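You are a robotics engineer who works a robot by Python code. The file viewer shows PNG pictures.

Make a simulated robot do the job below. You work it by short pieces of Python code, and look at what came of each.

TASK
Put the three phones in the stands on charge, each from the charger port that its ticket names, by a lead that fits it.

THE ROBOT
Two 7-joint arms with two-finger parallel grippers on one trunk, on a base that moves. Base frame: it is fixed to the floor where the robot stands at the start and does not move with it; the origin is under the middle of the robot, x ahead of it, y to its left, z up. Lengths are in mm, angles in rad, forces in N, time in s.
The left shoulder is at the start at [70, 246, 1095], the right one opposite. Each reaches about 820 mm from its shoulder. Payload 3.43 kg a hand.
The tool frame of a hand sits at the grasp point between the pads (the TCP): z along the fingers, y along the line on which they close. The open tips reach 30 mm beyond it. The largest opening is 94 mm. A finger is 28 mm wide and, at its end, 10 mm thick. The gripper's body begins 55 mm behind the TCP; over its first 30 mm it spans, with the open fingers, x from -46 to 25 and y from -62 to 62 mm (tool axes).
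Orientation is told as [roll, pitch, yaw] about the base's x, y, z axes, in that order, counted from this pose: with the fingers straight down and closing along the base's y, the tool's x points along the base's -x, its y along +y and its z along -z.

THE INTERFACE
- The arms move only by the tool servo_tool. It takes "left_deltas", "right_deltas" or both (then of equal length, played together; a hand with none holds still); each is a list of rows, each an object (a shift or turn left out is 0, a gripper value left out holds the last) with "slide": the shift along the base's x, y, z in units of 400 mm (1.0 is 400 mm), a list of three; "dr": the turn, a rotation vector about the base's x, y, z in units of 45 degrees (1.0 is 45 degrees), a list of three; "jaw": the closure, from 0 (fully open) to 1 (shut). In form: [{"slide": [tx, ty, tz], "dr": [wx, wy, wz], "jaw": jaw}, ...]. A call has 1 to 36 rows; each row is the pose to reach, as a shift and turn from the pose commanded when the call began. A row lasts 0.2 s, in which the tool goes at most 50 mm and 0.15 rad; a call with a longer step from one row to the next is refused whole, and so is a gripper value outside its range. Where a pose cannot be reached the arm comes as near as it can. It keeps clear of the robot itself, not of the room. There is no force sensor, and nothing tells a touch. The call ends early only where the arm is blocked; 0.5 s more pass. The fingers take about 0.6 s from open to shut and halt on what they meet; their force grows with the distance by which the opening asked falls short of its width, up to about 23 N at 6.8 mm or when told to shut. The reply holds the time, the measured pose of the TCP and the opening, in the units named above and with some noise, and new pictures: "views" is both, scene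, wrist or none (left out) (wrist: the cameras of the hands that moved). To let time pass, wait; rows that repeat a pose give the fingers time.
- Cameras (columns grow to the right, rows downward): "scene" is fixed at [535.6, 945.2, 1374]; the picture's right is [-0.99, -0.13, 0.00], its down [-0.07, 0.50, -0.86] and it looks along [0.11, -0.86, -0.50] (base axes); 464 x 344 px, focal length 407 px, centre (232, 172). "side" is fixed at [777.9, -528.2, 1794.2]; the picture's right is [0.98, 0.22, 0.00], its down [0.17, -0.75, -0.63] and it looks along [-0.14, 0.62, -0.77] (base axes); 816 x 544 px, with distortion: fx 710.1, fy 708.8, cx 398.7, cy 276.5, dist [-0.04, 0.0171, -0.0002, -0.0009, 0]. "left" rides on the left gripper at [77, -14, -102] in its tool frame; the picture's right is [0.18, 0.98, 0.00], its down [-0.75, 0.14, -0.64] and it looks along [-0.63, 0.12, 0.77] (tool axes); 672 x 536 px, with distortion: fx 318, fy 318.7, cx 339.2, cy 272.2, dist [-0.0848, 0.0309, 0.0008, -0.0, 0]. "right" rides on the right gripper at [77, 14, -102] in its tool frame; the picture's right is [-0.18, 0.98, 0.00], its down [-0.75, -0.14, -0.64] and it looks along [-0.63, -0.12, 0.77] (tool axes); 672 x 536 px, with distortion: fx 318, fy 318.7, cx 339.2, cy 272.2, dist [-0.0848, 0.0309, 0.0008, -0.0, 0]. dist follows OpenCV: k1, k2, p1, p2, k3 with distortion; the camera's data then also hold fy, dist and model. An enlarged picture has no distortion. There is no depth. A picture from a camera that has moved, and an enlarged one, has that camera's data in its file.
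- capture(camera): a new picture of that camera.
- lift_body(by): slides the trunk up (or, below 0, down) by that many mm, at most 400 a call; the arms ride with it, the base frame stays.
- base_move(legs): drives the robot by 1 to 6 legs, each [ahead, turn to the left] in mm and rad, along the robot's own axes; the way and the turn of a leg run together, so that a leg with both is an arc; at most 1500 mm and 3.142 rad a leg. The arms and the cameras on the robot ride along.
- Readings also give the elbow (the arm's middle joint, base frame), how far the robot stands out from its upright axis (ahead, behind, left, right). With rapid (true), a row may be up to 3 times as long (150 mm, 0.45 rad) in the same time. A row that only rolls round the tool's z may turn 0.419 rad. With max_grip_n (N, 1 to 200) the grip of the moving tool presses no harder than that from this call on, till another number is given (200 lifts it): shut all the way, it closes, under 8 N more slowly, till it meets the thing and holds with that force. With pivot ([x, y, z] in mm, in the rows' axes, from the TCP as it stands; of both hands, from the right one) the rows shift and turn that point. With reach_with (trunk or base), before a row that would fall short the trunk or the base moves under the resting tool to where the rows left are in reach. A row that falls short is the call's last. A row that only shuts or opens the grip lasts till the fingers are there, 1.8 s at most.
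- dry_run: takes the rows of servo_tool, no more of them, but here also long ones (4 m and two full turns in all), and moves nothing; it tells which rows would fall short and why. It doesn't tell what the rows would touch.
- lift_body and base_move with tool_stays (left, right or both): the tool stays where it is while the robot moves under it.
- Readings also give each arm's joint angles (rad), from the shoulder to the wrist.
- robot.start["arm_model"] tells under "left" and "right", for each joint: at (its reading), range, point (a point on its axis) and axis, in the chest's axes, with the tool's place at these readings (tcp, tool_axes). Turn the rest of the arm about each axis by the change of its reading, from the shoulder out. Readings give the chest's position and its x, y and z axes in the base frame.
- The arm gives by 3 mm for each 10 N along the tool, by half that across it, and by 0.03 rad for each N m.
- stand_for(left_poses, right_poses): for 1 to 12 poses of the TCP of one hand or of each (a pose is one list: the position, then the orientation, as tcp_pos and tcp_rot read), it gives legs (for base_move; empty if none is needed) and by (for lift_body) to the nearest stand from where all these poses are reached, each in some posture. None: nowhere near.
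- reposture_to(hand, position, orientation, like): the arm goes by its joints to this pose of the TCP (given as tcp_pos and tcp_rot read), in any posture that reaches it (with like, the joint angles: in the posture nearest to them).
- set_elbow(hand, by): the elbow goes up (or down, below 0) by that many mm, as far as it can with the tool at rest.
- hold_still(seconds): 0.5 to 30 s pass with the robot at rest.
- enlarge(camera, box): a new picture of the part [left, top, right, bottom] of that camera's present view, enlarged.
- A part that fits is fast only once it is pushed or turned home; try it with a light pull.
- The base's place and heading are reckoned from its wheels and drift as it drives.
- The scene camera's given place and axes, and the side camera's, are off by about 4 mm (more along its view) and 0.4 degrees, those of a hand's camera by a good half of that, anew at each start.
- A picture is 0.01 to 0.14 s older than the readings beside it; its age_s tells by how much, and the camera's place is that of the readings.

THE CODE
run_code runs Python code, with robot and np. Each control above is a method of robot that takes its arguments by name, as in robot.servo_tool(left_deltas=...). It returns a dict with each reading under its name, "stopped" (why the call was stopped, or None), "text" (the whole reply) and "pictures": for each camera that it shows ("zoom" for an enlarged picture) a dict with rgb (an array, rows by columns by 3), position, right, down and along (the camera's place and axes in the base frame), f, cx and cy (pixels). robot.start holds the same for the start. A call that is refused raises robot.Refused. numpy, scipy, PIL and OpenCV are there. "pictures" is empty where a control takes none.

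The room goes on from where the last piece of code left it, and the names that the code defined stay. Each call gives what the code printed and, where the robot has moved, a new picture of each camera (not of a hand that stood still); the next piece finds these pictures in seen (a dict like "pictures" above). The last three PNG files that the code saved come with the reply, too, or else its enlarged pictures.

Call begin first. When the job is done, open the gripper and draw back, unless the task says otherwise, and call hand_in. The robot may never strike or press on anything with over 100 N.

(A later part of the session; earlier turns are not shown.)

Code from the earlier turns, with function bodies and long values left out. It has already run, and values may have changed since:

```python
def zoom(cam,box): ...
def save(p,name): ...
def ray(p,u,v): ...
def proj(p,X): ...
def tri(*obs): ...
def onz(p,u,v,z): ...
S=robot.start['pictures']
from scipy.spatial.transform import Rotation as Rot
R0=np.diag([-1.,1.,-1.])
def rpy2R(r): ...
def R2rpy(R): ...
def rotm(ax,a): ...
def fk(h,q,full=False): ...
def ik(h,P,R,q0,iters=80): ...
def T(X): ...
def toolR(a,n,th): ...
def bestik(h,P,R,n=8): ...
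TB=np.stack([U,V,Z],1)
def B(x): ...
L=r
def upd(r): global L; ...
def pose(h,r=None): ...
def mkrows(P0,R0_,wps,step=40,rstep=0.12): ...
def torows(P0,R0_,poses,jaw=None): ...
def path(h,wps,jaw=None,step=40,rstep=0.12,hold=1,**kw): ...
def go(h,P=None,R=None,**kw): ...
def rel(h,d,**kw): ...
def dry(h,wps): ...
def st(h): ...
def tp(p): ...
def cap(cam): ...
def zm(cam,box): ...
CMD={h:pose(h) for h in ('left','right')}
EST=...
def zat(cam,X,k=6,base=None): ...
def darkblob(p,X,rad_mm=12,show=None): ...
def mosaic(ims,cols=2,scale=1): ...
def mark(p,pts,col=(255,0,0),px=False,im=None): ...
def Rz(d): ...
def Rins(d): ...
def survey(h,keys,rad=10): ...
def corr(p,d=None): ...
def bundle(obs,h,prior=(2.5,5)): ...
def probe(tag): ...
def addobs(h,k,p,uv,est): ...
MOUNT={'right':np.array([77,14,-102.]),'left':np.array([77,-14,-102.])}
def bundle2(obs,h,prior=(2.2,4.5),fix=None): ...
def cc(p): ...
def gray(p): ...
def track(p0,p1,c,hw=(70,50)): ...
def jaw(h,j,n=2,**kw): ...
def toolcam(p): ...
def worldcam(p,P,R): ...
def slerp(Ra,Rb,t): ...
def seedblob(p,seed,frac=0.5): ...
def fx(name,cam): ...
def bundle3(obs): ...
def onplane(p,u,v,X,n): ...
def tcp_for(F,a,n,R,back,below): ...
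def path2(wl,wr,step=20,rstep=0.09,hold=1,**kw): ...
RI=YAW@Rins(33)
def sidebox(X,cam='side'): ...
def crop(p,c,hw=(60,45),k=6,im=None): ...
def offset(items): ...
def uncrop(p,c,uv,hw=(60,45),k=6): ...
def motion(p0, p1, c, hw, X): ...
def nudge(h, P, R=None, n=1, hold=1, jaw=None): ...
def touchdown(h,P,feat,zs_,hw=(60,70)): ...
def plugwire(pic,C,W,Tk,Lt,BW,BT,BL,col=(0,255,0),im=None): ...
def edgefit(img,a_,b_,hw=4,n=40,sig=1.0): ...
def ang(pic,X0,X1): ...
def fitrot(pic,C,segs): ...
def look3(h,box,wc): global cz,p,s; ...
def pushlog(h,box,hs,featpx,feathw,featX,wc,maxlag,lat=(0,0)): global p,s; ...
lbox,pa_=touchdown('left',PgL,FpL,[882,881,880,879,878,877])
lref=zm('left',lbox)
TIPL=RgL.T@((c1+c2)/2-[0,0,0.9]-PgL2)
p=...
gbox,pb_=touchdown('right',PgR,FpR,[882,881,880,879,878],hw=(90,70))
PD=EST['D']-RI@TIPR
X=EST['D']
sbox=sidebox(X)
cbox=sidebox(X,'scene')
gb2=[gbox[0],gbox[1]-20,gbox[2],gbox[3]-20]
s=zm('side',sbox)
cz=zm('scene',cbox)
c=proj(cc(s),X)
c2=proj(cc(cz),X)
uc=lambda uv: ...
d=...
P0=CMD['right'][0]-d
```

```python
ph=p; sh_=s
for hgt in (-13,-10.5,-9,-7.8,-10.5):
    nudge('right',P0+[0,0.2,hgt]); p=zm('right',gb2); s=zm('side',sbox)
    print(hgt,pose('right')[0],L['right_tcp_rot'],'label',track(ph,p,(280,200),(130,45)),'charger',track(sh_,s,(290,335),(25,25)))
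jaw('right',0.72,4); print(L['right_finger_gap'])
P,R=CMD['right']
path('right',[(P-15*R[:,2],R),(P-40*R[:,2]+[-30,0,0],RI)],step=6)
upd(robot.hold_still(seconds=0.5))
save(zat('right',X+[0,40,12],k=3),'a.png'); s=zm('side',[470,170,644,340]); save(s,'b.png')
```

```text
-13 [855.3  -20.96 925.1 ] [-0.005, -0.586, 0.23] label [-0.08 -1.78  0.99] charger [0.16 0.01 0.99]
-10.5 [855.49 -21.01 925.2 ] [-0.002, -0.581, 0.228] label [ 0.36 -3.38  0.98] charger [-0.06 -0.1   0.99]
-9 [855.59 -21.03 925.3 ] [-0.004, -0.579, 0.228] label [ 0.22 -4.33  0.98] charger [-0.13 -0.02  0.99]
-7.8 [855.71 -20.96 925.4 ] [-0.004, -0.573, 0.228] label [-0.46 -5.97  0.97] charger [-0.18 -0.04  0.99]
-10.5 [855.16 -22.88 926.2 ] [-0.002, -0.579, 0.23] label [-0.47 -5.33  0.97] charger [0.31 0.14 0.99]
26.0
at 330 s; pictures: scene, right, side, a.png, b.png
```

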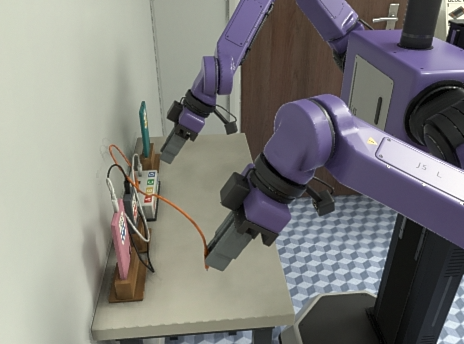

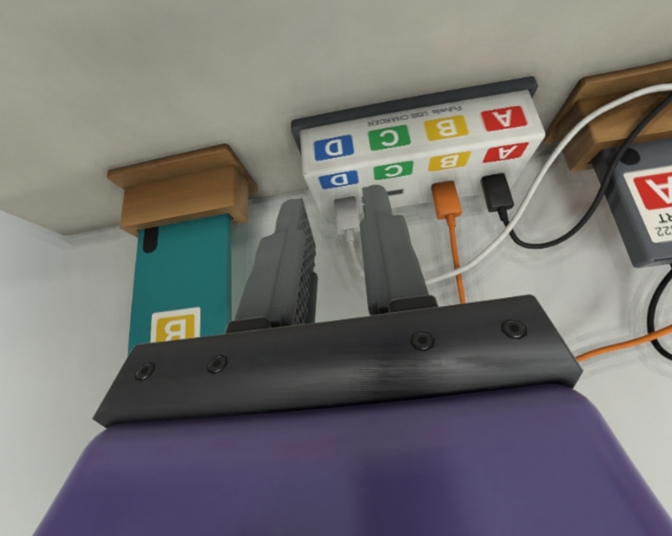

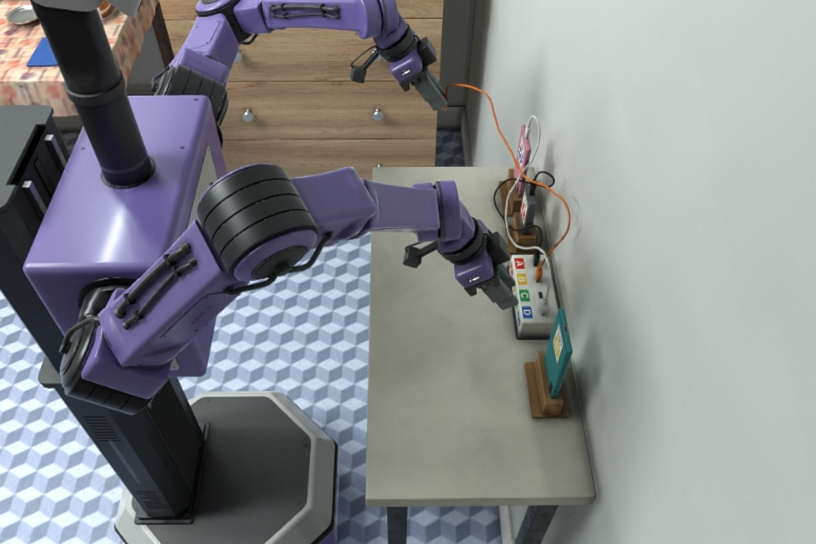

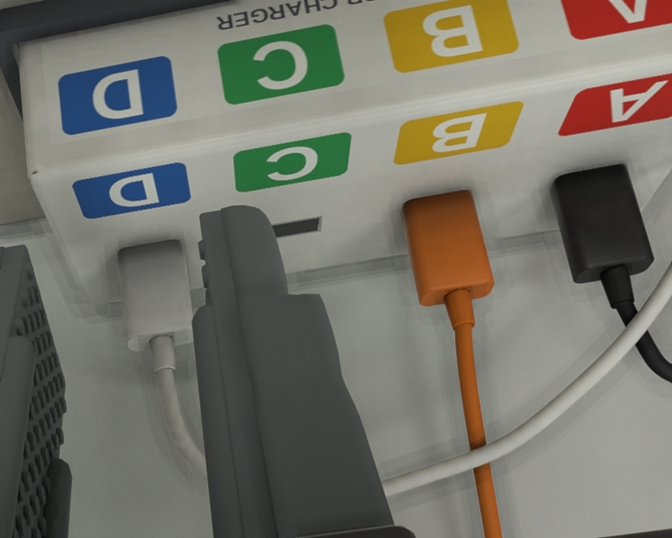

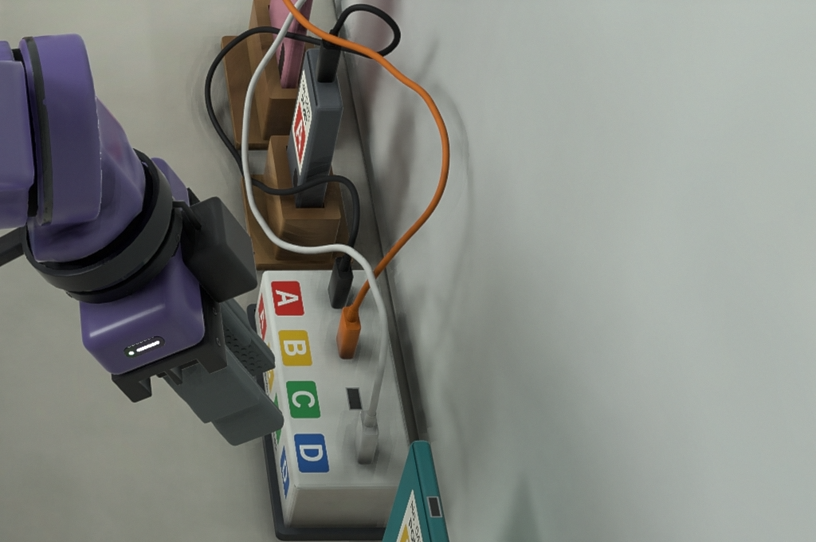

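```python
sc0=tp(S['scene']); sc0['cam']='scene'; print('pole foot',onz(cc(sc0),430,248,0),'door foot',onz(cc(sc0),300,199,0))
wr=[([750,-60,1010],RI),([700,-220,1040],Rins(15)),([640,-400,1040],R0)]
print(dry('right',wr)); path('right',wr,jaw=0.3)
upd(robot.lift_body(by=80,tool_stays='both')); st('left'); st('right')
wl=[([720,330,1060],RI),([730,200,1110],RI),([750,60,1120],RI)]
print(dry('left',wl))
```

```text
pole foot [-400.   -671.38    0.  ] door foot [  148.31 -1167.07     0.  ]
every row is in reach
left P [ 714.87  384.78 1014.9 ] err [-0.13 -0.22 -0.1 ] rerr(deg) [ 0.29  0.05 -0.09] gap 10.9 q [ 2.55  1.78  0.65  2.25 -1.57 -1.46  1.  ] chest [ 248.65    0.51 1177.  ]
right P [ 639.46 -399.89 1038.3 ] err [-0.54  0.11 -1.7 ] rerr(deg) [0.23 0.   0.17] gap 66.1 q [ 2.65  1.64  0.68  2.12 -0.75 -2.19  1.28] chest [ 248.65    0.51 1177.  ]
every row is in reach
at 336 s; pictures: scene, right, side
```

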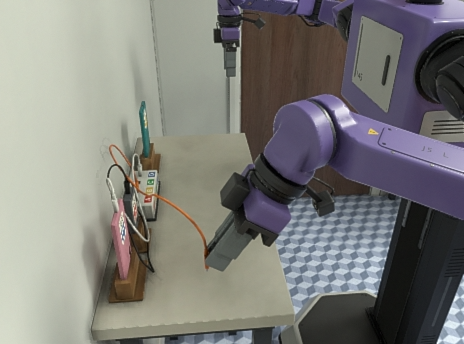

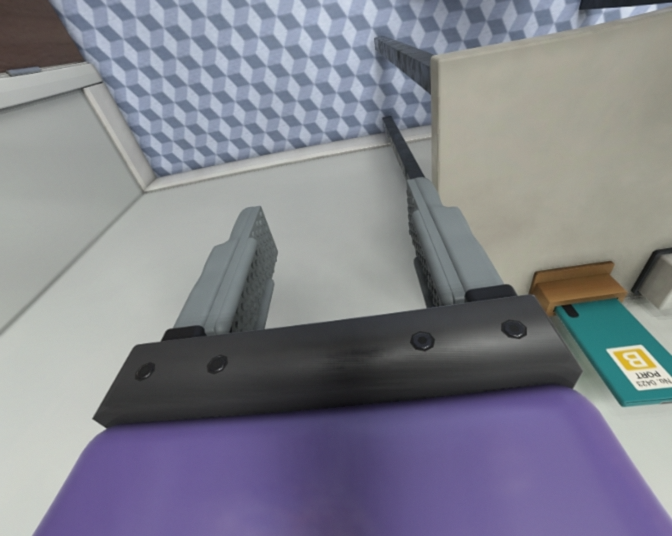

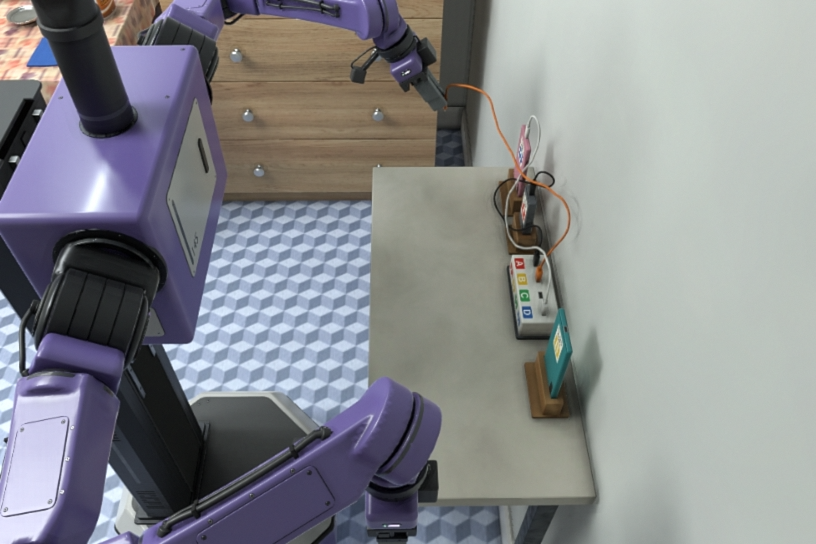

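```python
path('left',wl,step=15); st('left')
save(zm('side',[440,110,680,340]),'a.png'); save(zm('scene',[70,90,270,290]),'b.png'); save(mosaic([lref,zm('left',lbox)]),'c.png')
```

```text
left P [ 749.08   58.81 1118.9 ] err [-0.92 -1.19 -1.1 ] rerr(deg) [-0.1   0.28  0.01] gap 10.9 q [ 2.44  0.45  1.02  1.99 -1.13 -1.28  1.8 ] chest [ 249.09    1.54 1174.8 ]
at 341 s; pictures: scene, left, side, a.png, b.png, c.png
```

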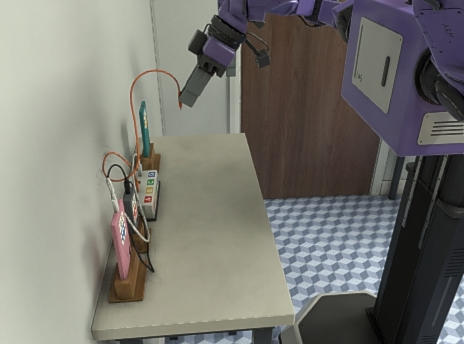

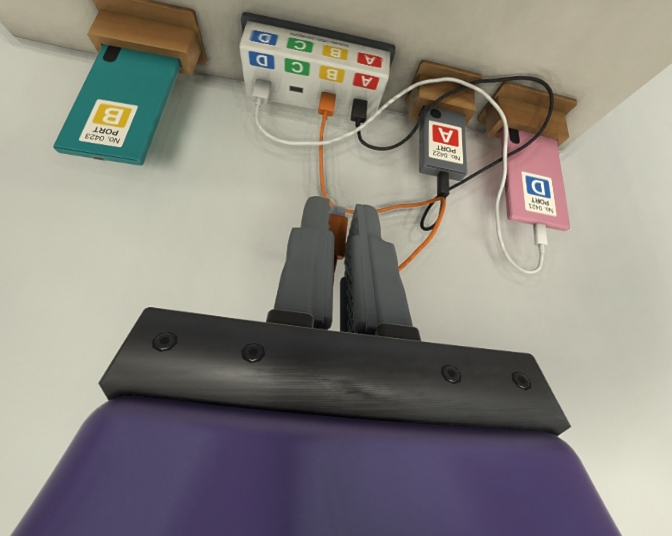

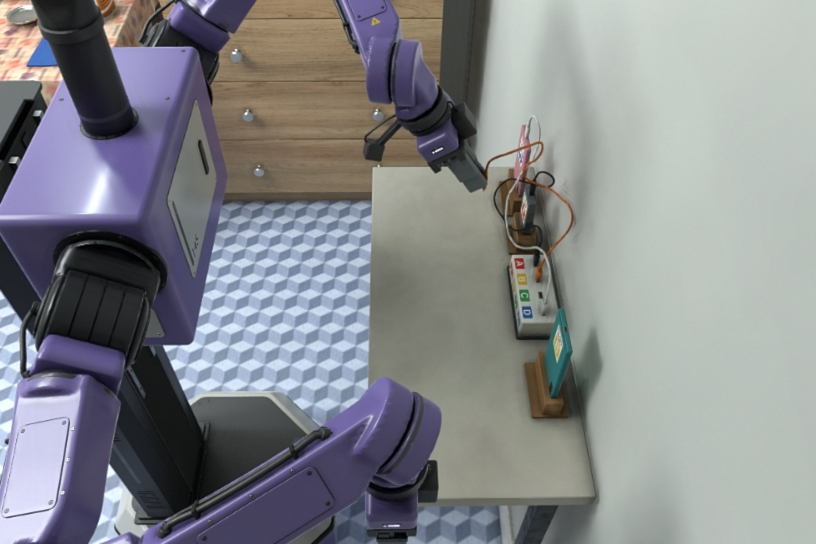

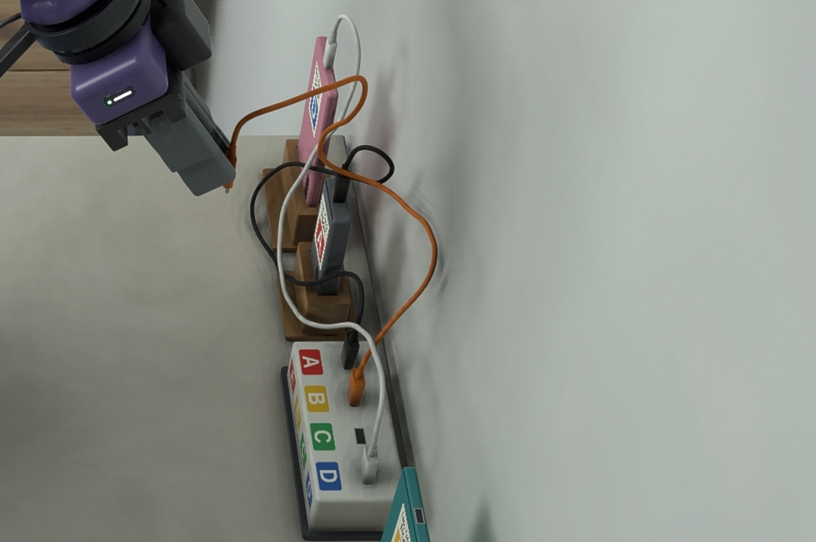

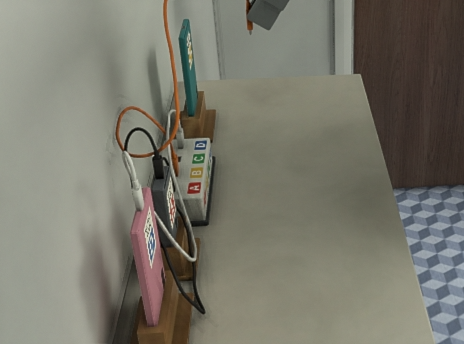

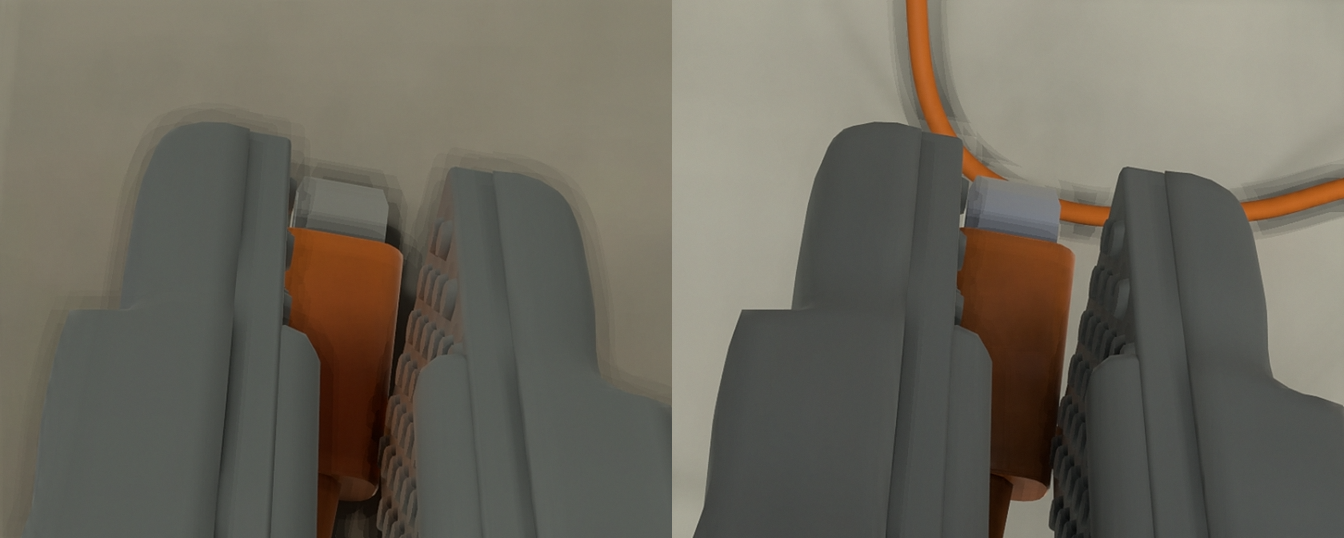

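```python
r=upd(robot.base_move(legs=[[0,-0.35]],tool_stays='left')); upd(robot.hold_still(seconds=1)); print(L['text'])
st('left'); CMD['right']=pose('right')
PT=EST['teal']-RI@TIPL; print(PT)
wl=[([770,-40,1115],RI),([800,-120,1100],RI),([815,PT[1],1090],RI)]
print(dry('left',wl+[(PT+[0,0,15],RI),(PT-[0,0,15],RI)]))
```

```text
time_s: 346.4
left_tcp_pos: [714.3, 231.6, 1118.9]
left_tcp_rot: [-0.004, -0.575, 0.235]
left_finger_gap: 10.9
left_joint angles: [2.737, 0.916, 0.731, 2.325, -1.138, -1.504, 1.995]
left_elbow: [458.3, 494.8, 1343.7]
right_tcp_pos: [584.6, -384.6, 1038.1]
right_tcp_rot: [0.006, 0.001, -0.112]
right_finger_gap: 66.1
right_joint angles: [2.545, 1.635, 0.784, 2.117, -0.747, -2.185, 1.281]
right_elbow: [272.7, -484.4, 1165.3]
trunk travel left (down, up): [-756.0, 84.0]
robot x, y, heading: [243.5, 57.4, -0.106]
stands out: [481.0, 272.0, 539.0, 603.0]
chest position: [243.6, 56.2, 1175.6]
chest axes: [[0.9937, -0.1118, -0.0001], [0.1118, 0.9937, 0.0001], [0.0001, -0.0001, 1.0]]
left P [ 748.16   64.15 1118.9 ] err [-1.84  4.15 -1.1 ] rerr(deg) [-0.19  0.05  0.52] gap 10.9 q [ 2.74  0.92  0.73  2.33 -1.14 -1.5   2.  ] chest [ 250.     -0.32 1175.6 ]
[ 848.45 -143.06 1054.33]
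every row is in reach
at 346 s; pictures: scene, right, left, side
```

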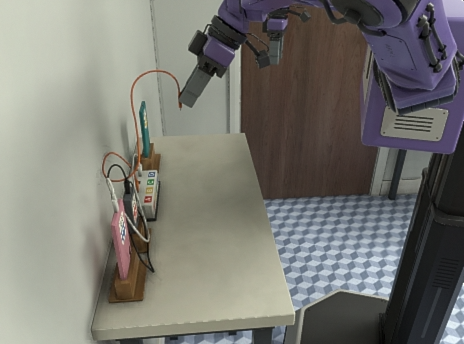

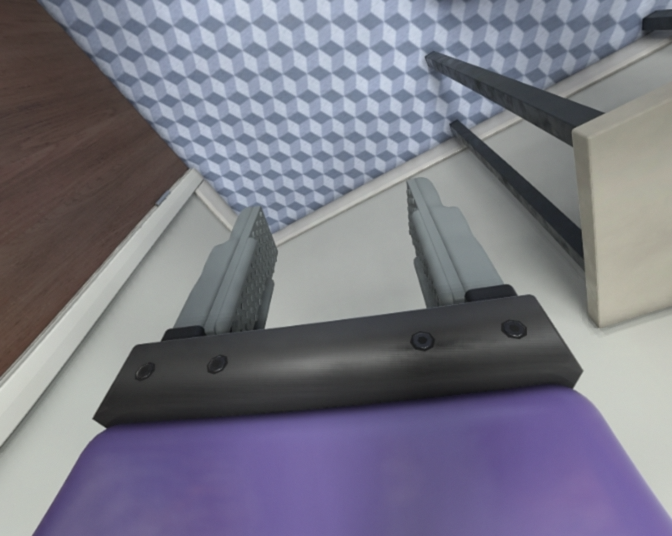

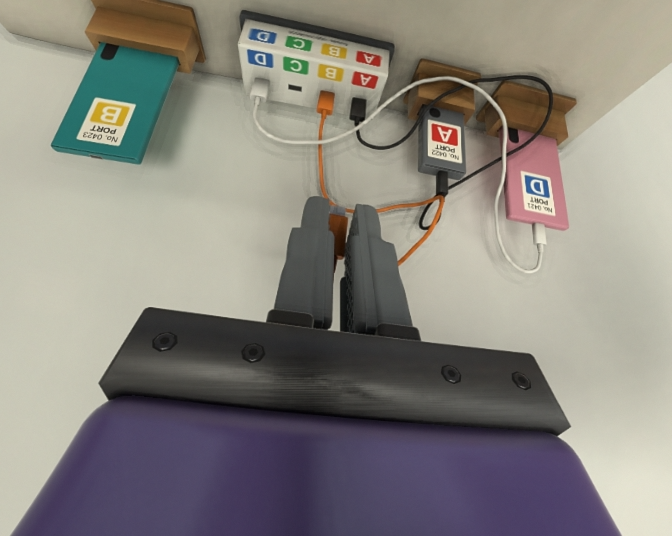

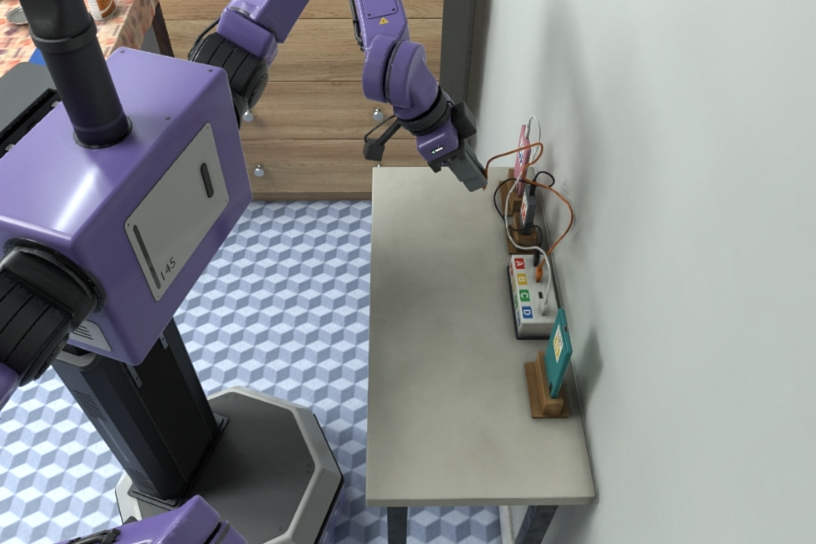

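```python
b=cap('left'); zc=zat('left',EST['C'],base=b); zt_=zat('left',EST['teal'],base=b)
dC=darkblob(zc,EST['C'],14); print(dC[:2])
save(mosaic([mark(zc,[dC[0]],px=True),mark(cc(zt_),[EST['teal']])]),'a.png')
print('C seen at',onz(cc(zc),*dC[0],EST['C'][2]),'known',EST['C'])
```

```text
(array([368.62, 315.21]), np.float64(91.95676136929332))
C seen at [881.4   16.21 890.44] known [880.75  11.36 890.44]
at 346 s; pictures: a.png
```

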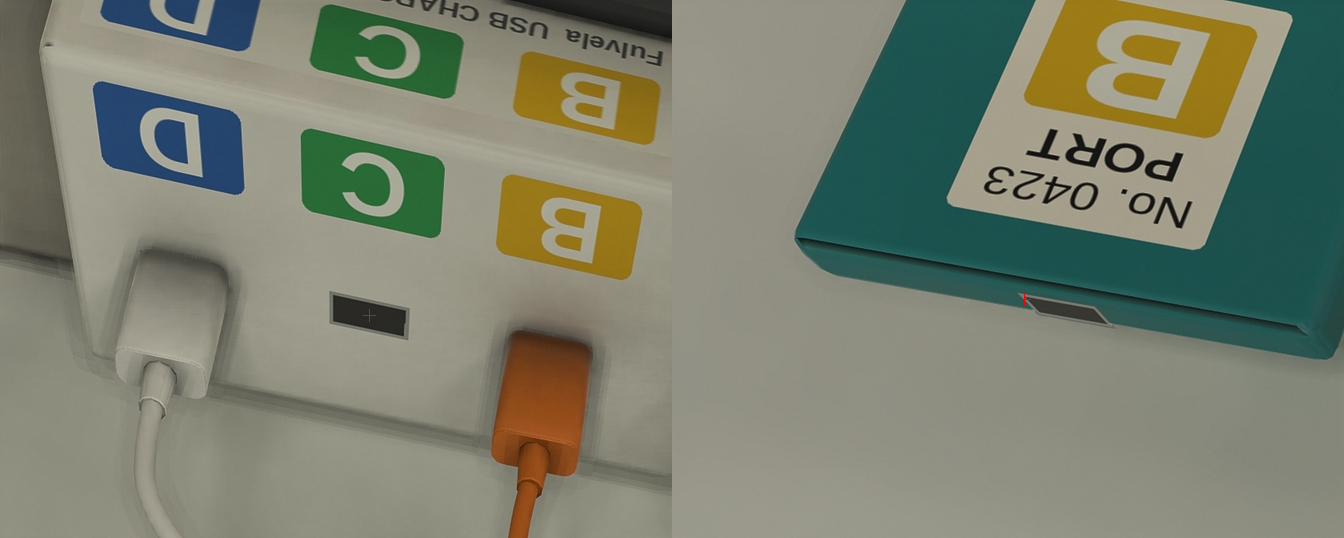

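```python
ODO=Rz(-0.46); OC=np.array([250.,0,0])
def pose(h,r=None):
    r=r or L
    return OC+ODO@(TB.T@np.array(r[h+'_tcp_pos'])-OC), ODO@TB.T@rpy2R(r[h+'_tcp_rot'])
def torows(P0,R0_,poses,jaw=None):
    rows=[]; M=TB@ODO.T
    for P,R in poses:
        d={'slide':(M@(P-P0)/400).tolist(),'dr':(M@Rot.from_matrix(R@R0_.T).as_rotvec()/(np.pi/4)).tolist()}
        if jaw is not None: d['jaw']=float(jaw)
        rows.append(d)
    return rows
def fixodo(p):
    if p['cam'] in MOUNT:
        p['position']=OC+ODO@(p['position']-OC)
        for k in('right','down','along'): p[k]=ODO@p[k]
    return p
_cap,_zm=cap,zm
def cap(cam): return fixodo(_cap(cam))
def zm(cam,box): return fixodo(_zm(cam,box))
CMD['right']=pose('right'); st('left')
path('left',wl,step=15); st('left'); upd(robot.hold_still(seconds=0.5))
zt_=zat('left',EST['teal']); save(mark(cc(zt_),[EST['teal']]),'a.png'); save(zm('side',[440,160,680,400]),'b.png')
```

```text
left P [ 748.66   60.15 1118.9 ] err [-1.34  0.15 -1.1 ] rerr(deg) [-0.19  0.06  0.06] gap 10.9 q [ 2.74  0.92  0.73  2.33 -1.14 -1.5   2.  ] chest [ 250.     -0.32 1175.6 ]
left P [ 813.94 -141.4  1090.3 ] err [-1.06  1.66  0.3 ] rerr(deg) [-0.1   0.06  0.06] gap 10.9 q [ 2.3   0.21  0.93  1.62 -1.06 -1.35  2.  ] chest [ 249.64   -0.54 1174.6 ]
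at 350 s; pictures: scene, left, side, a.png, b.png
```

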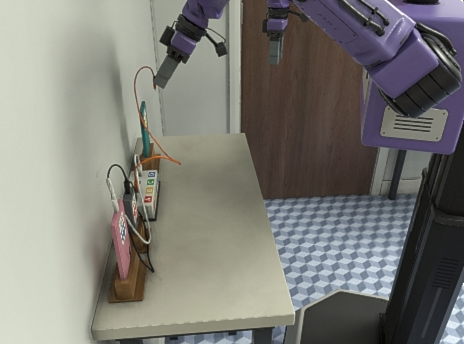

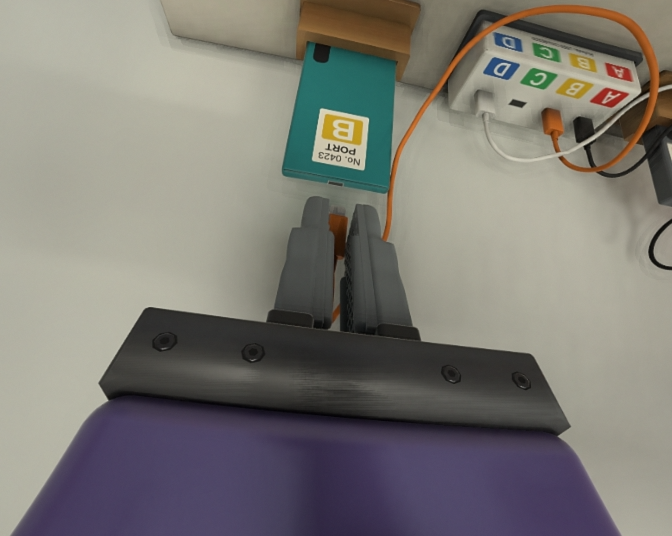

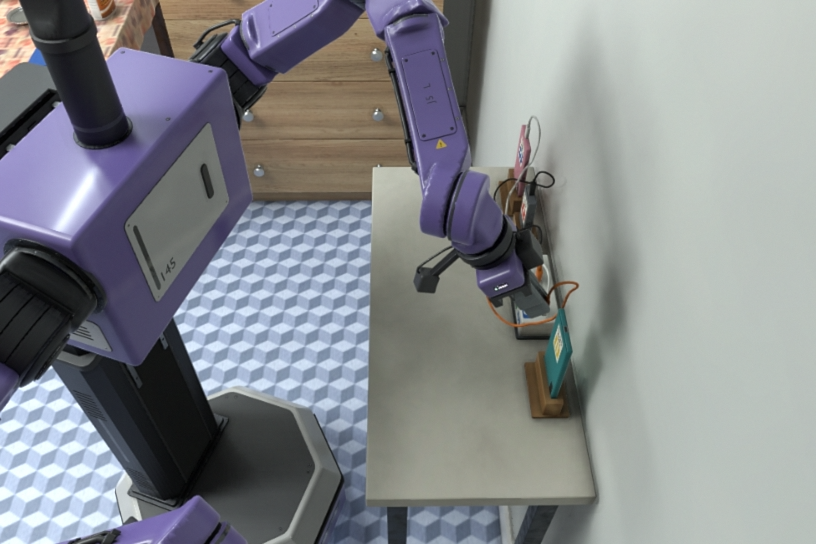

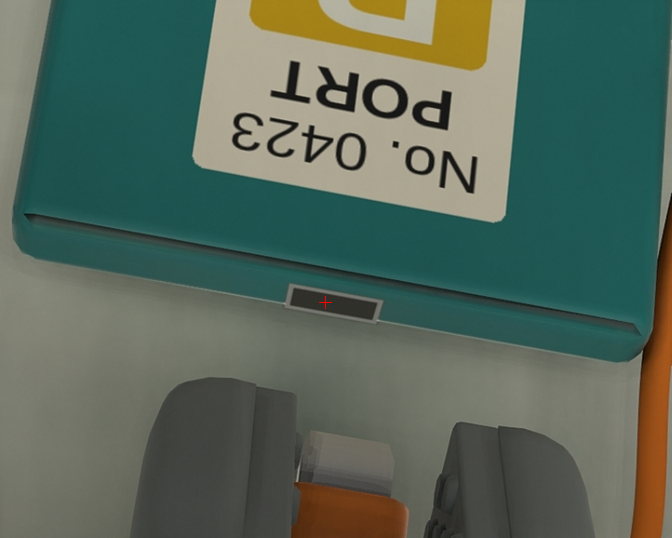

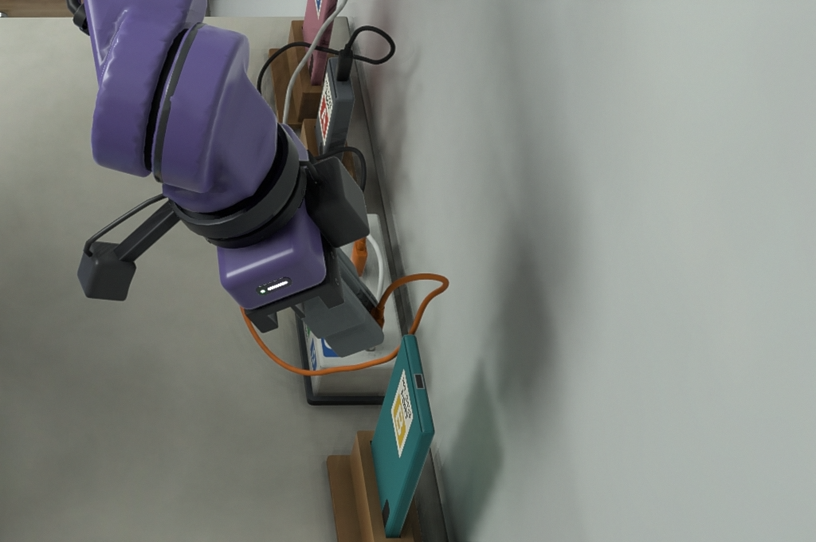

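```python
path('left',[(PT+[-12,0,22],RI),(PT+[0,0,14],RI)],step=10); go('left',PT+[0,0,5.5],step=3); st('left'); upd(robot.hold_still(seconds=0.5))
X=EST['teal']; sbox=sidebox(X); cbox=sidebox(X,'scene'); lb2=[lbox[0],lbox[1]-22,lbox[2],lbox[3]-22]
s=zm('side',sbox); cz=zm('scene',cbox); c=proj(cc(s),X); c2=proj(cc(cz),X)
look3('left',lb2,(350,285)); save(mosaic([p,s]),'a.png')
```

```text
left P [ 847.52 -142.48 1059.  ] err [-0.93  0.57 -0.83] rerr(deg) [-0.14  0.06  0.09] gap 10.9 q [ 2.19  0.21  0.91  1.52 -1.15 -1.31  1.95] chest [ 248.71   -0.12 1175.  ]
at 354 s; pictures: scene, left, side, b.png, c.png, a.png
```

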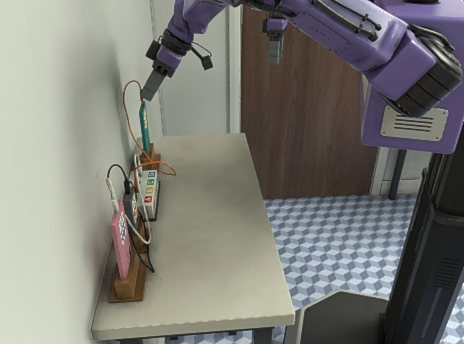

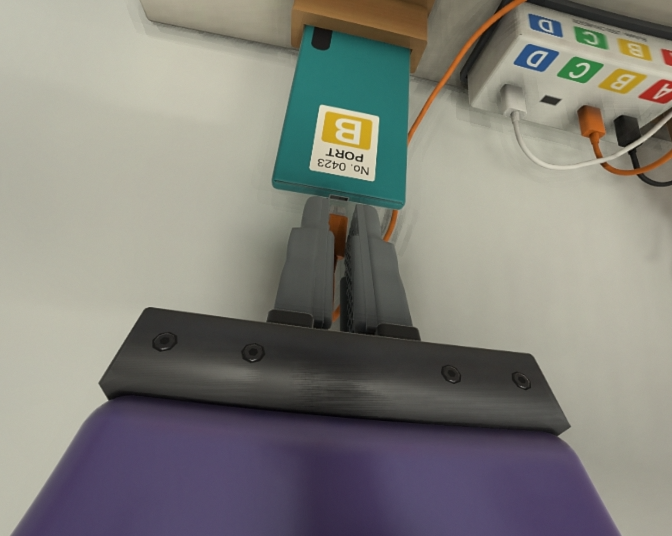

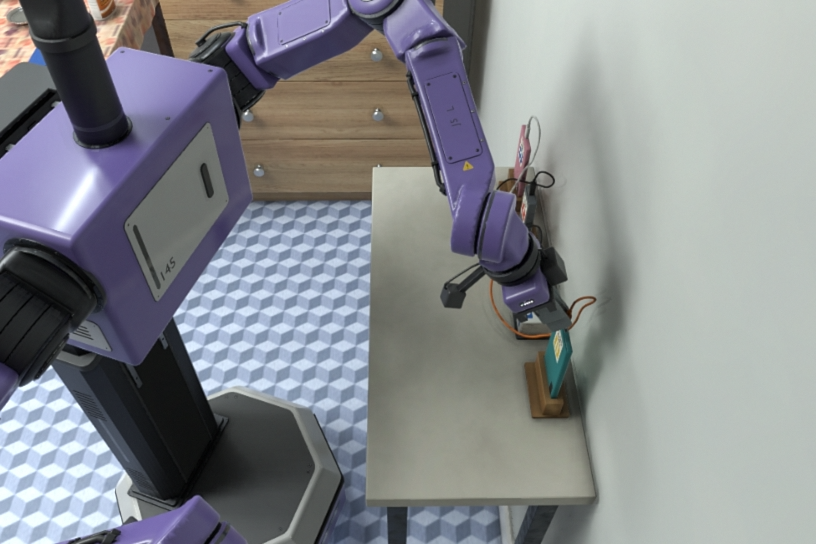

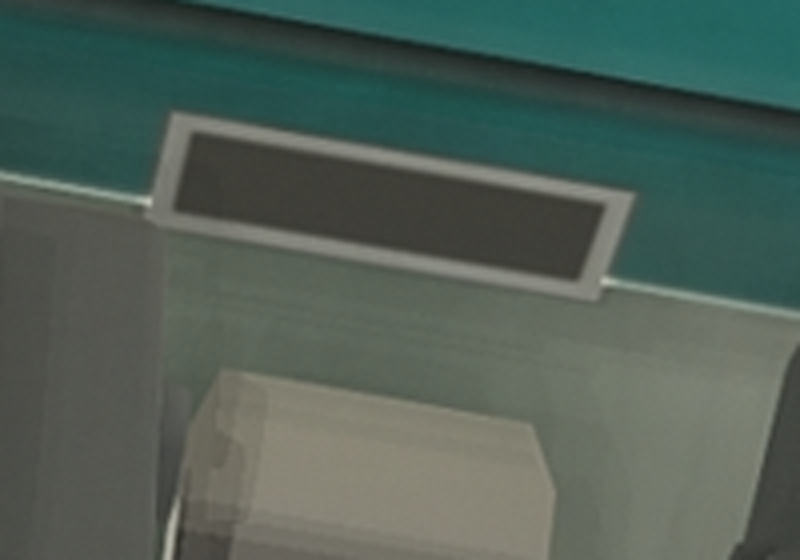

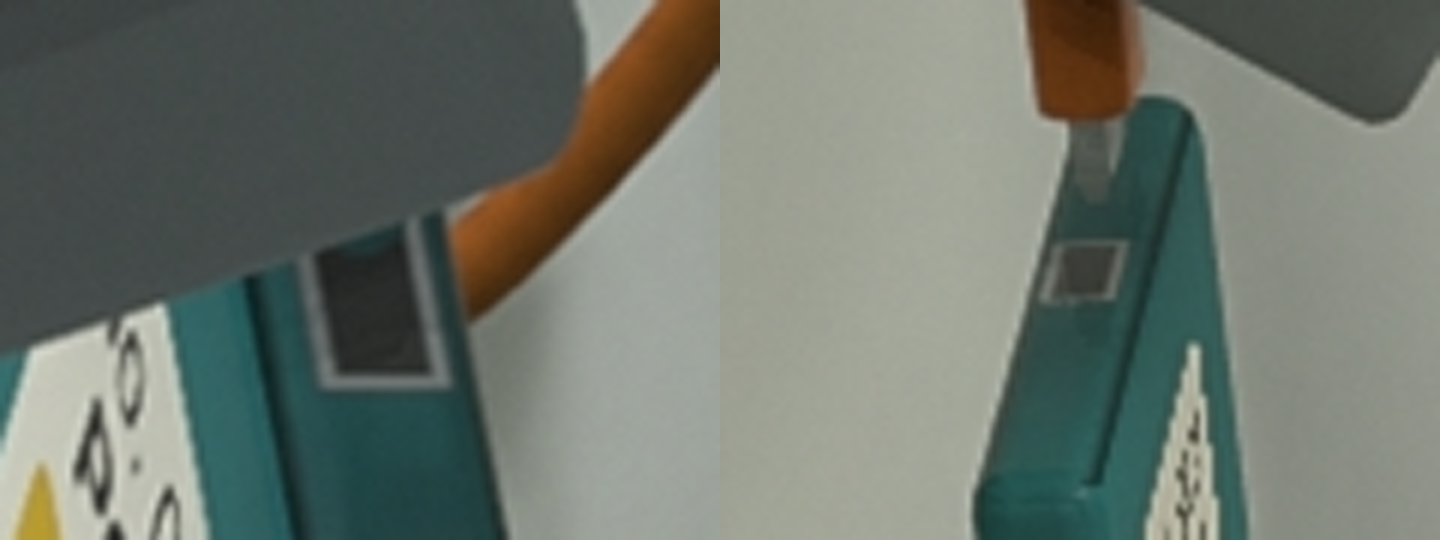

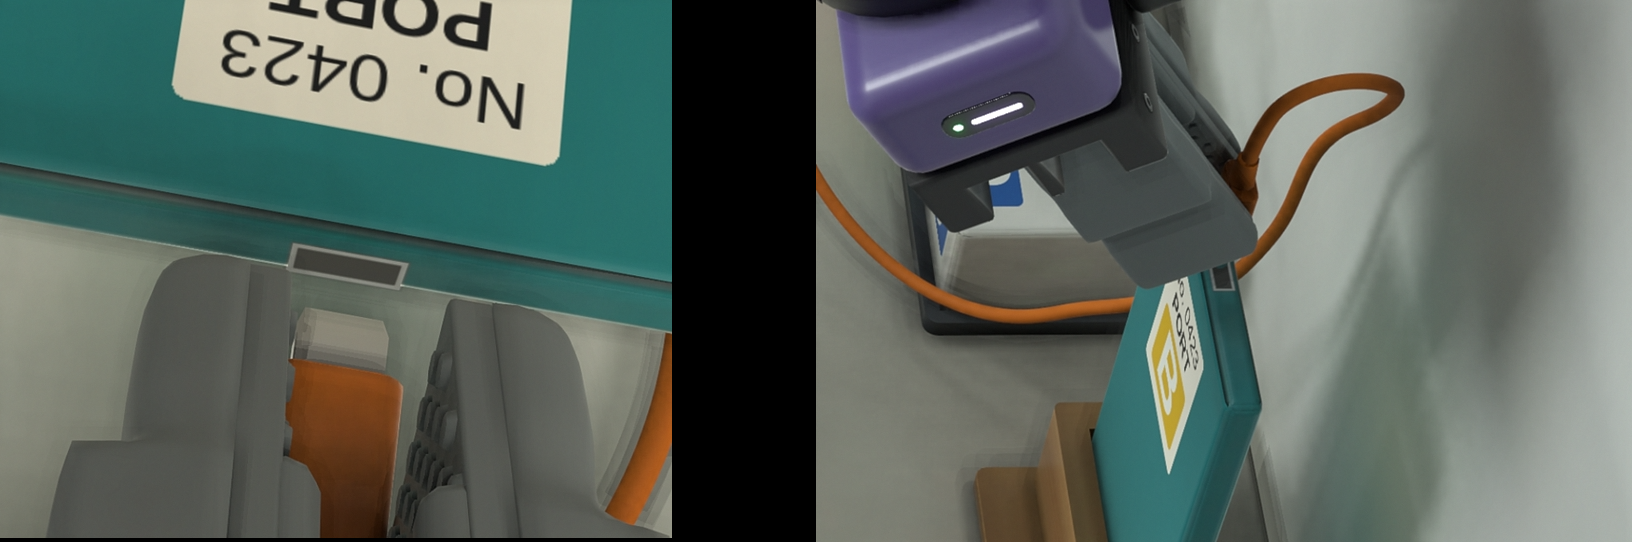

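```python
uc=lambda uv: uncrop(p,(350,285),uv,hw=(100,70),k=4)
d=offset([(p,X,uc((389,206)),X+[-0.6,0,0],uc((377,396))),(s,X+[0,-4.85,0],uncrop(s,c,(382,373)),X+[0,-3.4,0],uncrop(s,c,(372,256))),(cz,X,uncrop(cz,c2,(367,272)),X+[0,3.4,0],uncrop(cz,c2,(378,203)))])
P0=CMD['left'][0]-d
nudge('left',P0+[0,0,2],hold=2); st('left'); look3('left',lb2,(350,285))
```

```text
offset [-1.33  0.04  6.02] res px [-0.46 -0.26 -0.41 -1.23 -0.98  0.46]
left P [ 848.07 -142.31 1055.4 ] err [-1.71  0.79 -0.41] rerr(deg) [-0.1  -0.    0.12] gap 10.9 q [ 2.18  0.21  0.91  1.52 -1.16 -1.3   1.95] chest [ 248.71   -0.12 1175.  ]
at 354 s; pictures: scene, left, side, b.png, c.png
```

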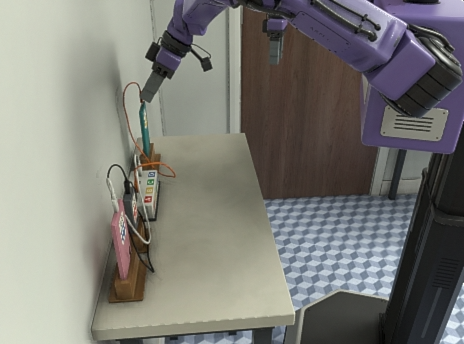

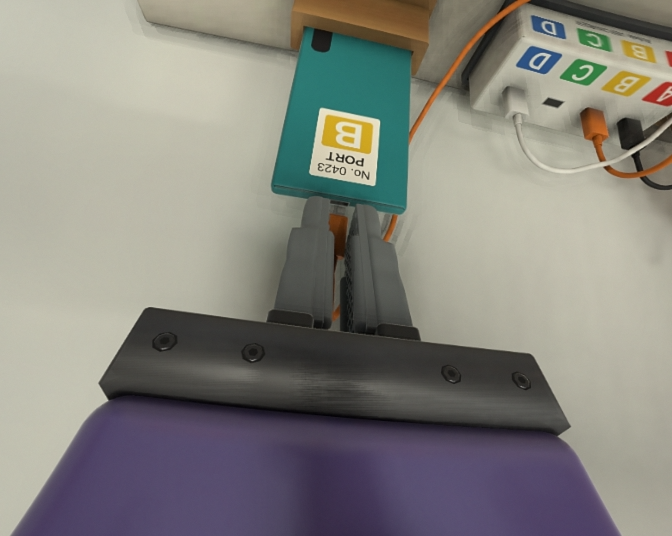

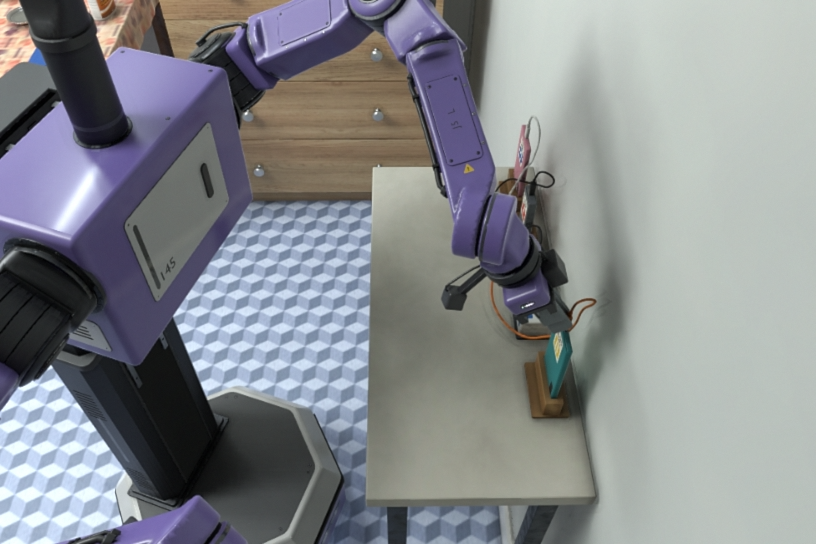

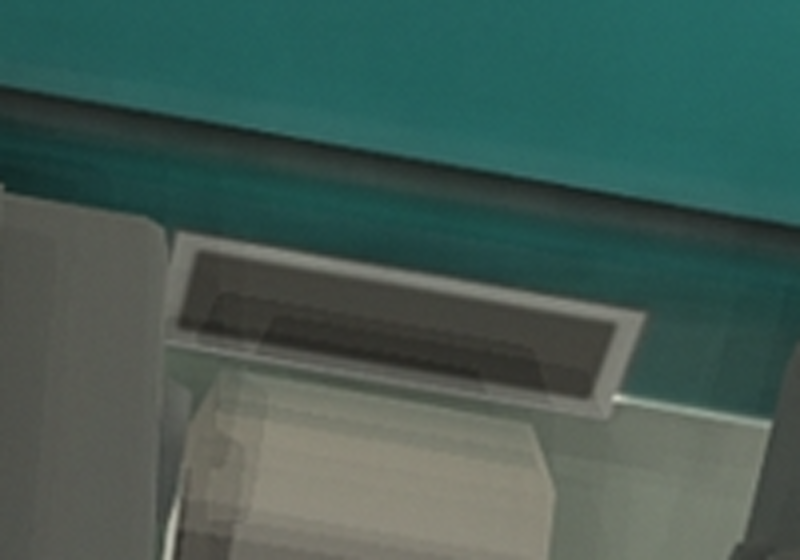

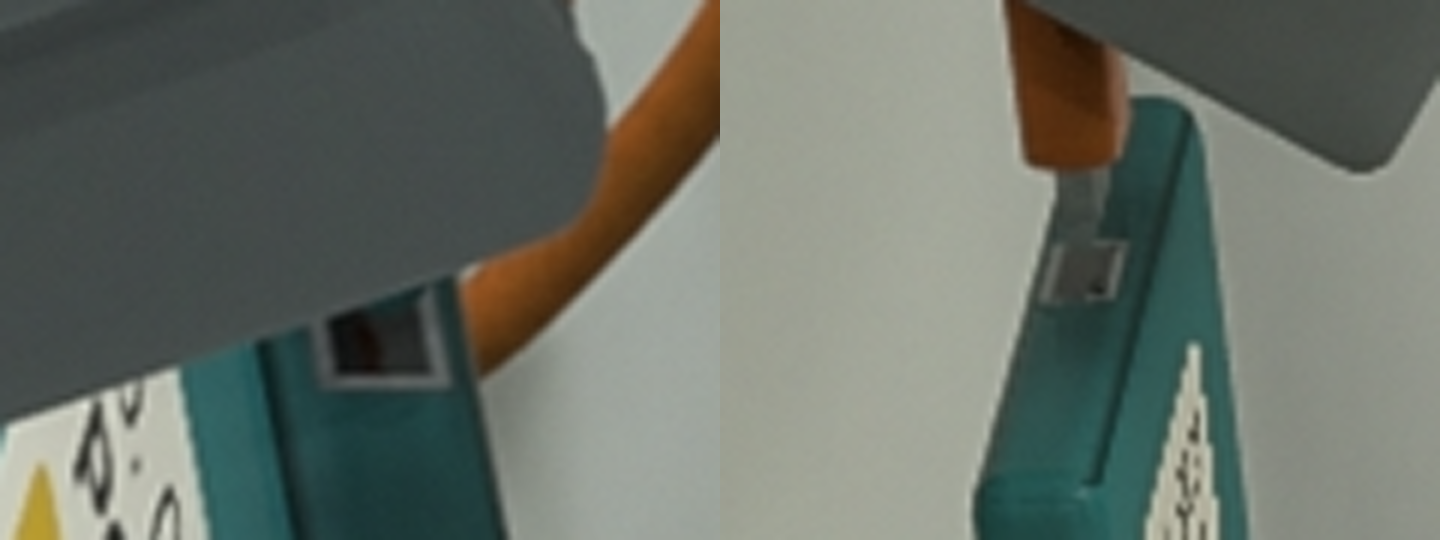

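```python
d=offset([(p,X,uc((396,325)),X+[-0.6,0,0],uc((377,396))),(s,X+[0,-4.85,0],uncrop(s,c,(382,373)),X+[0,-3.4,0],uncrop(s,c,(394,314))),(cz,X,uncrop(cz,c2,(367,272)),X+[0,3.4,0],uncrop(cz,c2,(363,253)))])
P0=CMD['left'][0]-d*[0.8,0.8,1]; p0=p; sr=s; ims=[]; ims2=[]
pushlog('left',lb2,(1,-0.3,-1.6,-3,-4.3),(450,125),(100,45),X+[-4.5,10,-12],(350,325),2.5)
save(crop(zm('scene',cbox),c2),'b.png')
```

```text
offset [ 0.05 -0.29  2.2 ] res px [-0.18  0.23 -0.81  0.01 -0.8   0.85]
1 true 0.92 lag -0.1 [-0.03 -1.28] 1.0 [ 847.66 -144.88 1054.3 ] [-0.004, -0.578, 0.235] 10.9
-0.3 true 0.72 lag 1.0 [-0.28 -1.47] 0.98 [ 848.25 -143.28 1054.6 ] [-0.004, -0.577, 0.235] 10.9
-1.6 true -0.26 lag 1.3 [-0.41 -2.45] 0.99 [ 848.95 -142.93 1052.1 ] [-0.003, -0.581, 0.236] 10.9
-3 true -0.88 lag 2.1 [-0.48 -3.08] 0.98 [ 848.86 -143.73 1052.2 ] [-0.003, -0.583, 0.236] 10.9
-4.3 true -1.28 lag 3.0 [-0.39 -3.48] 0.98 [ 847.84 -142.87 1052.3 ] [-0.004, -0.583, 0.235] 10.9
at 357 s; pictures: scene, left, side, a.png, c.png, b.png
```

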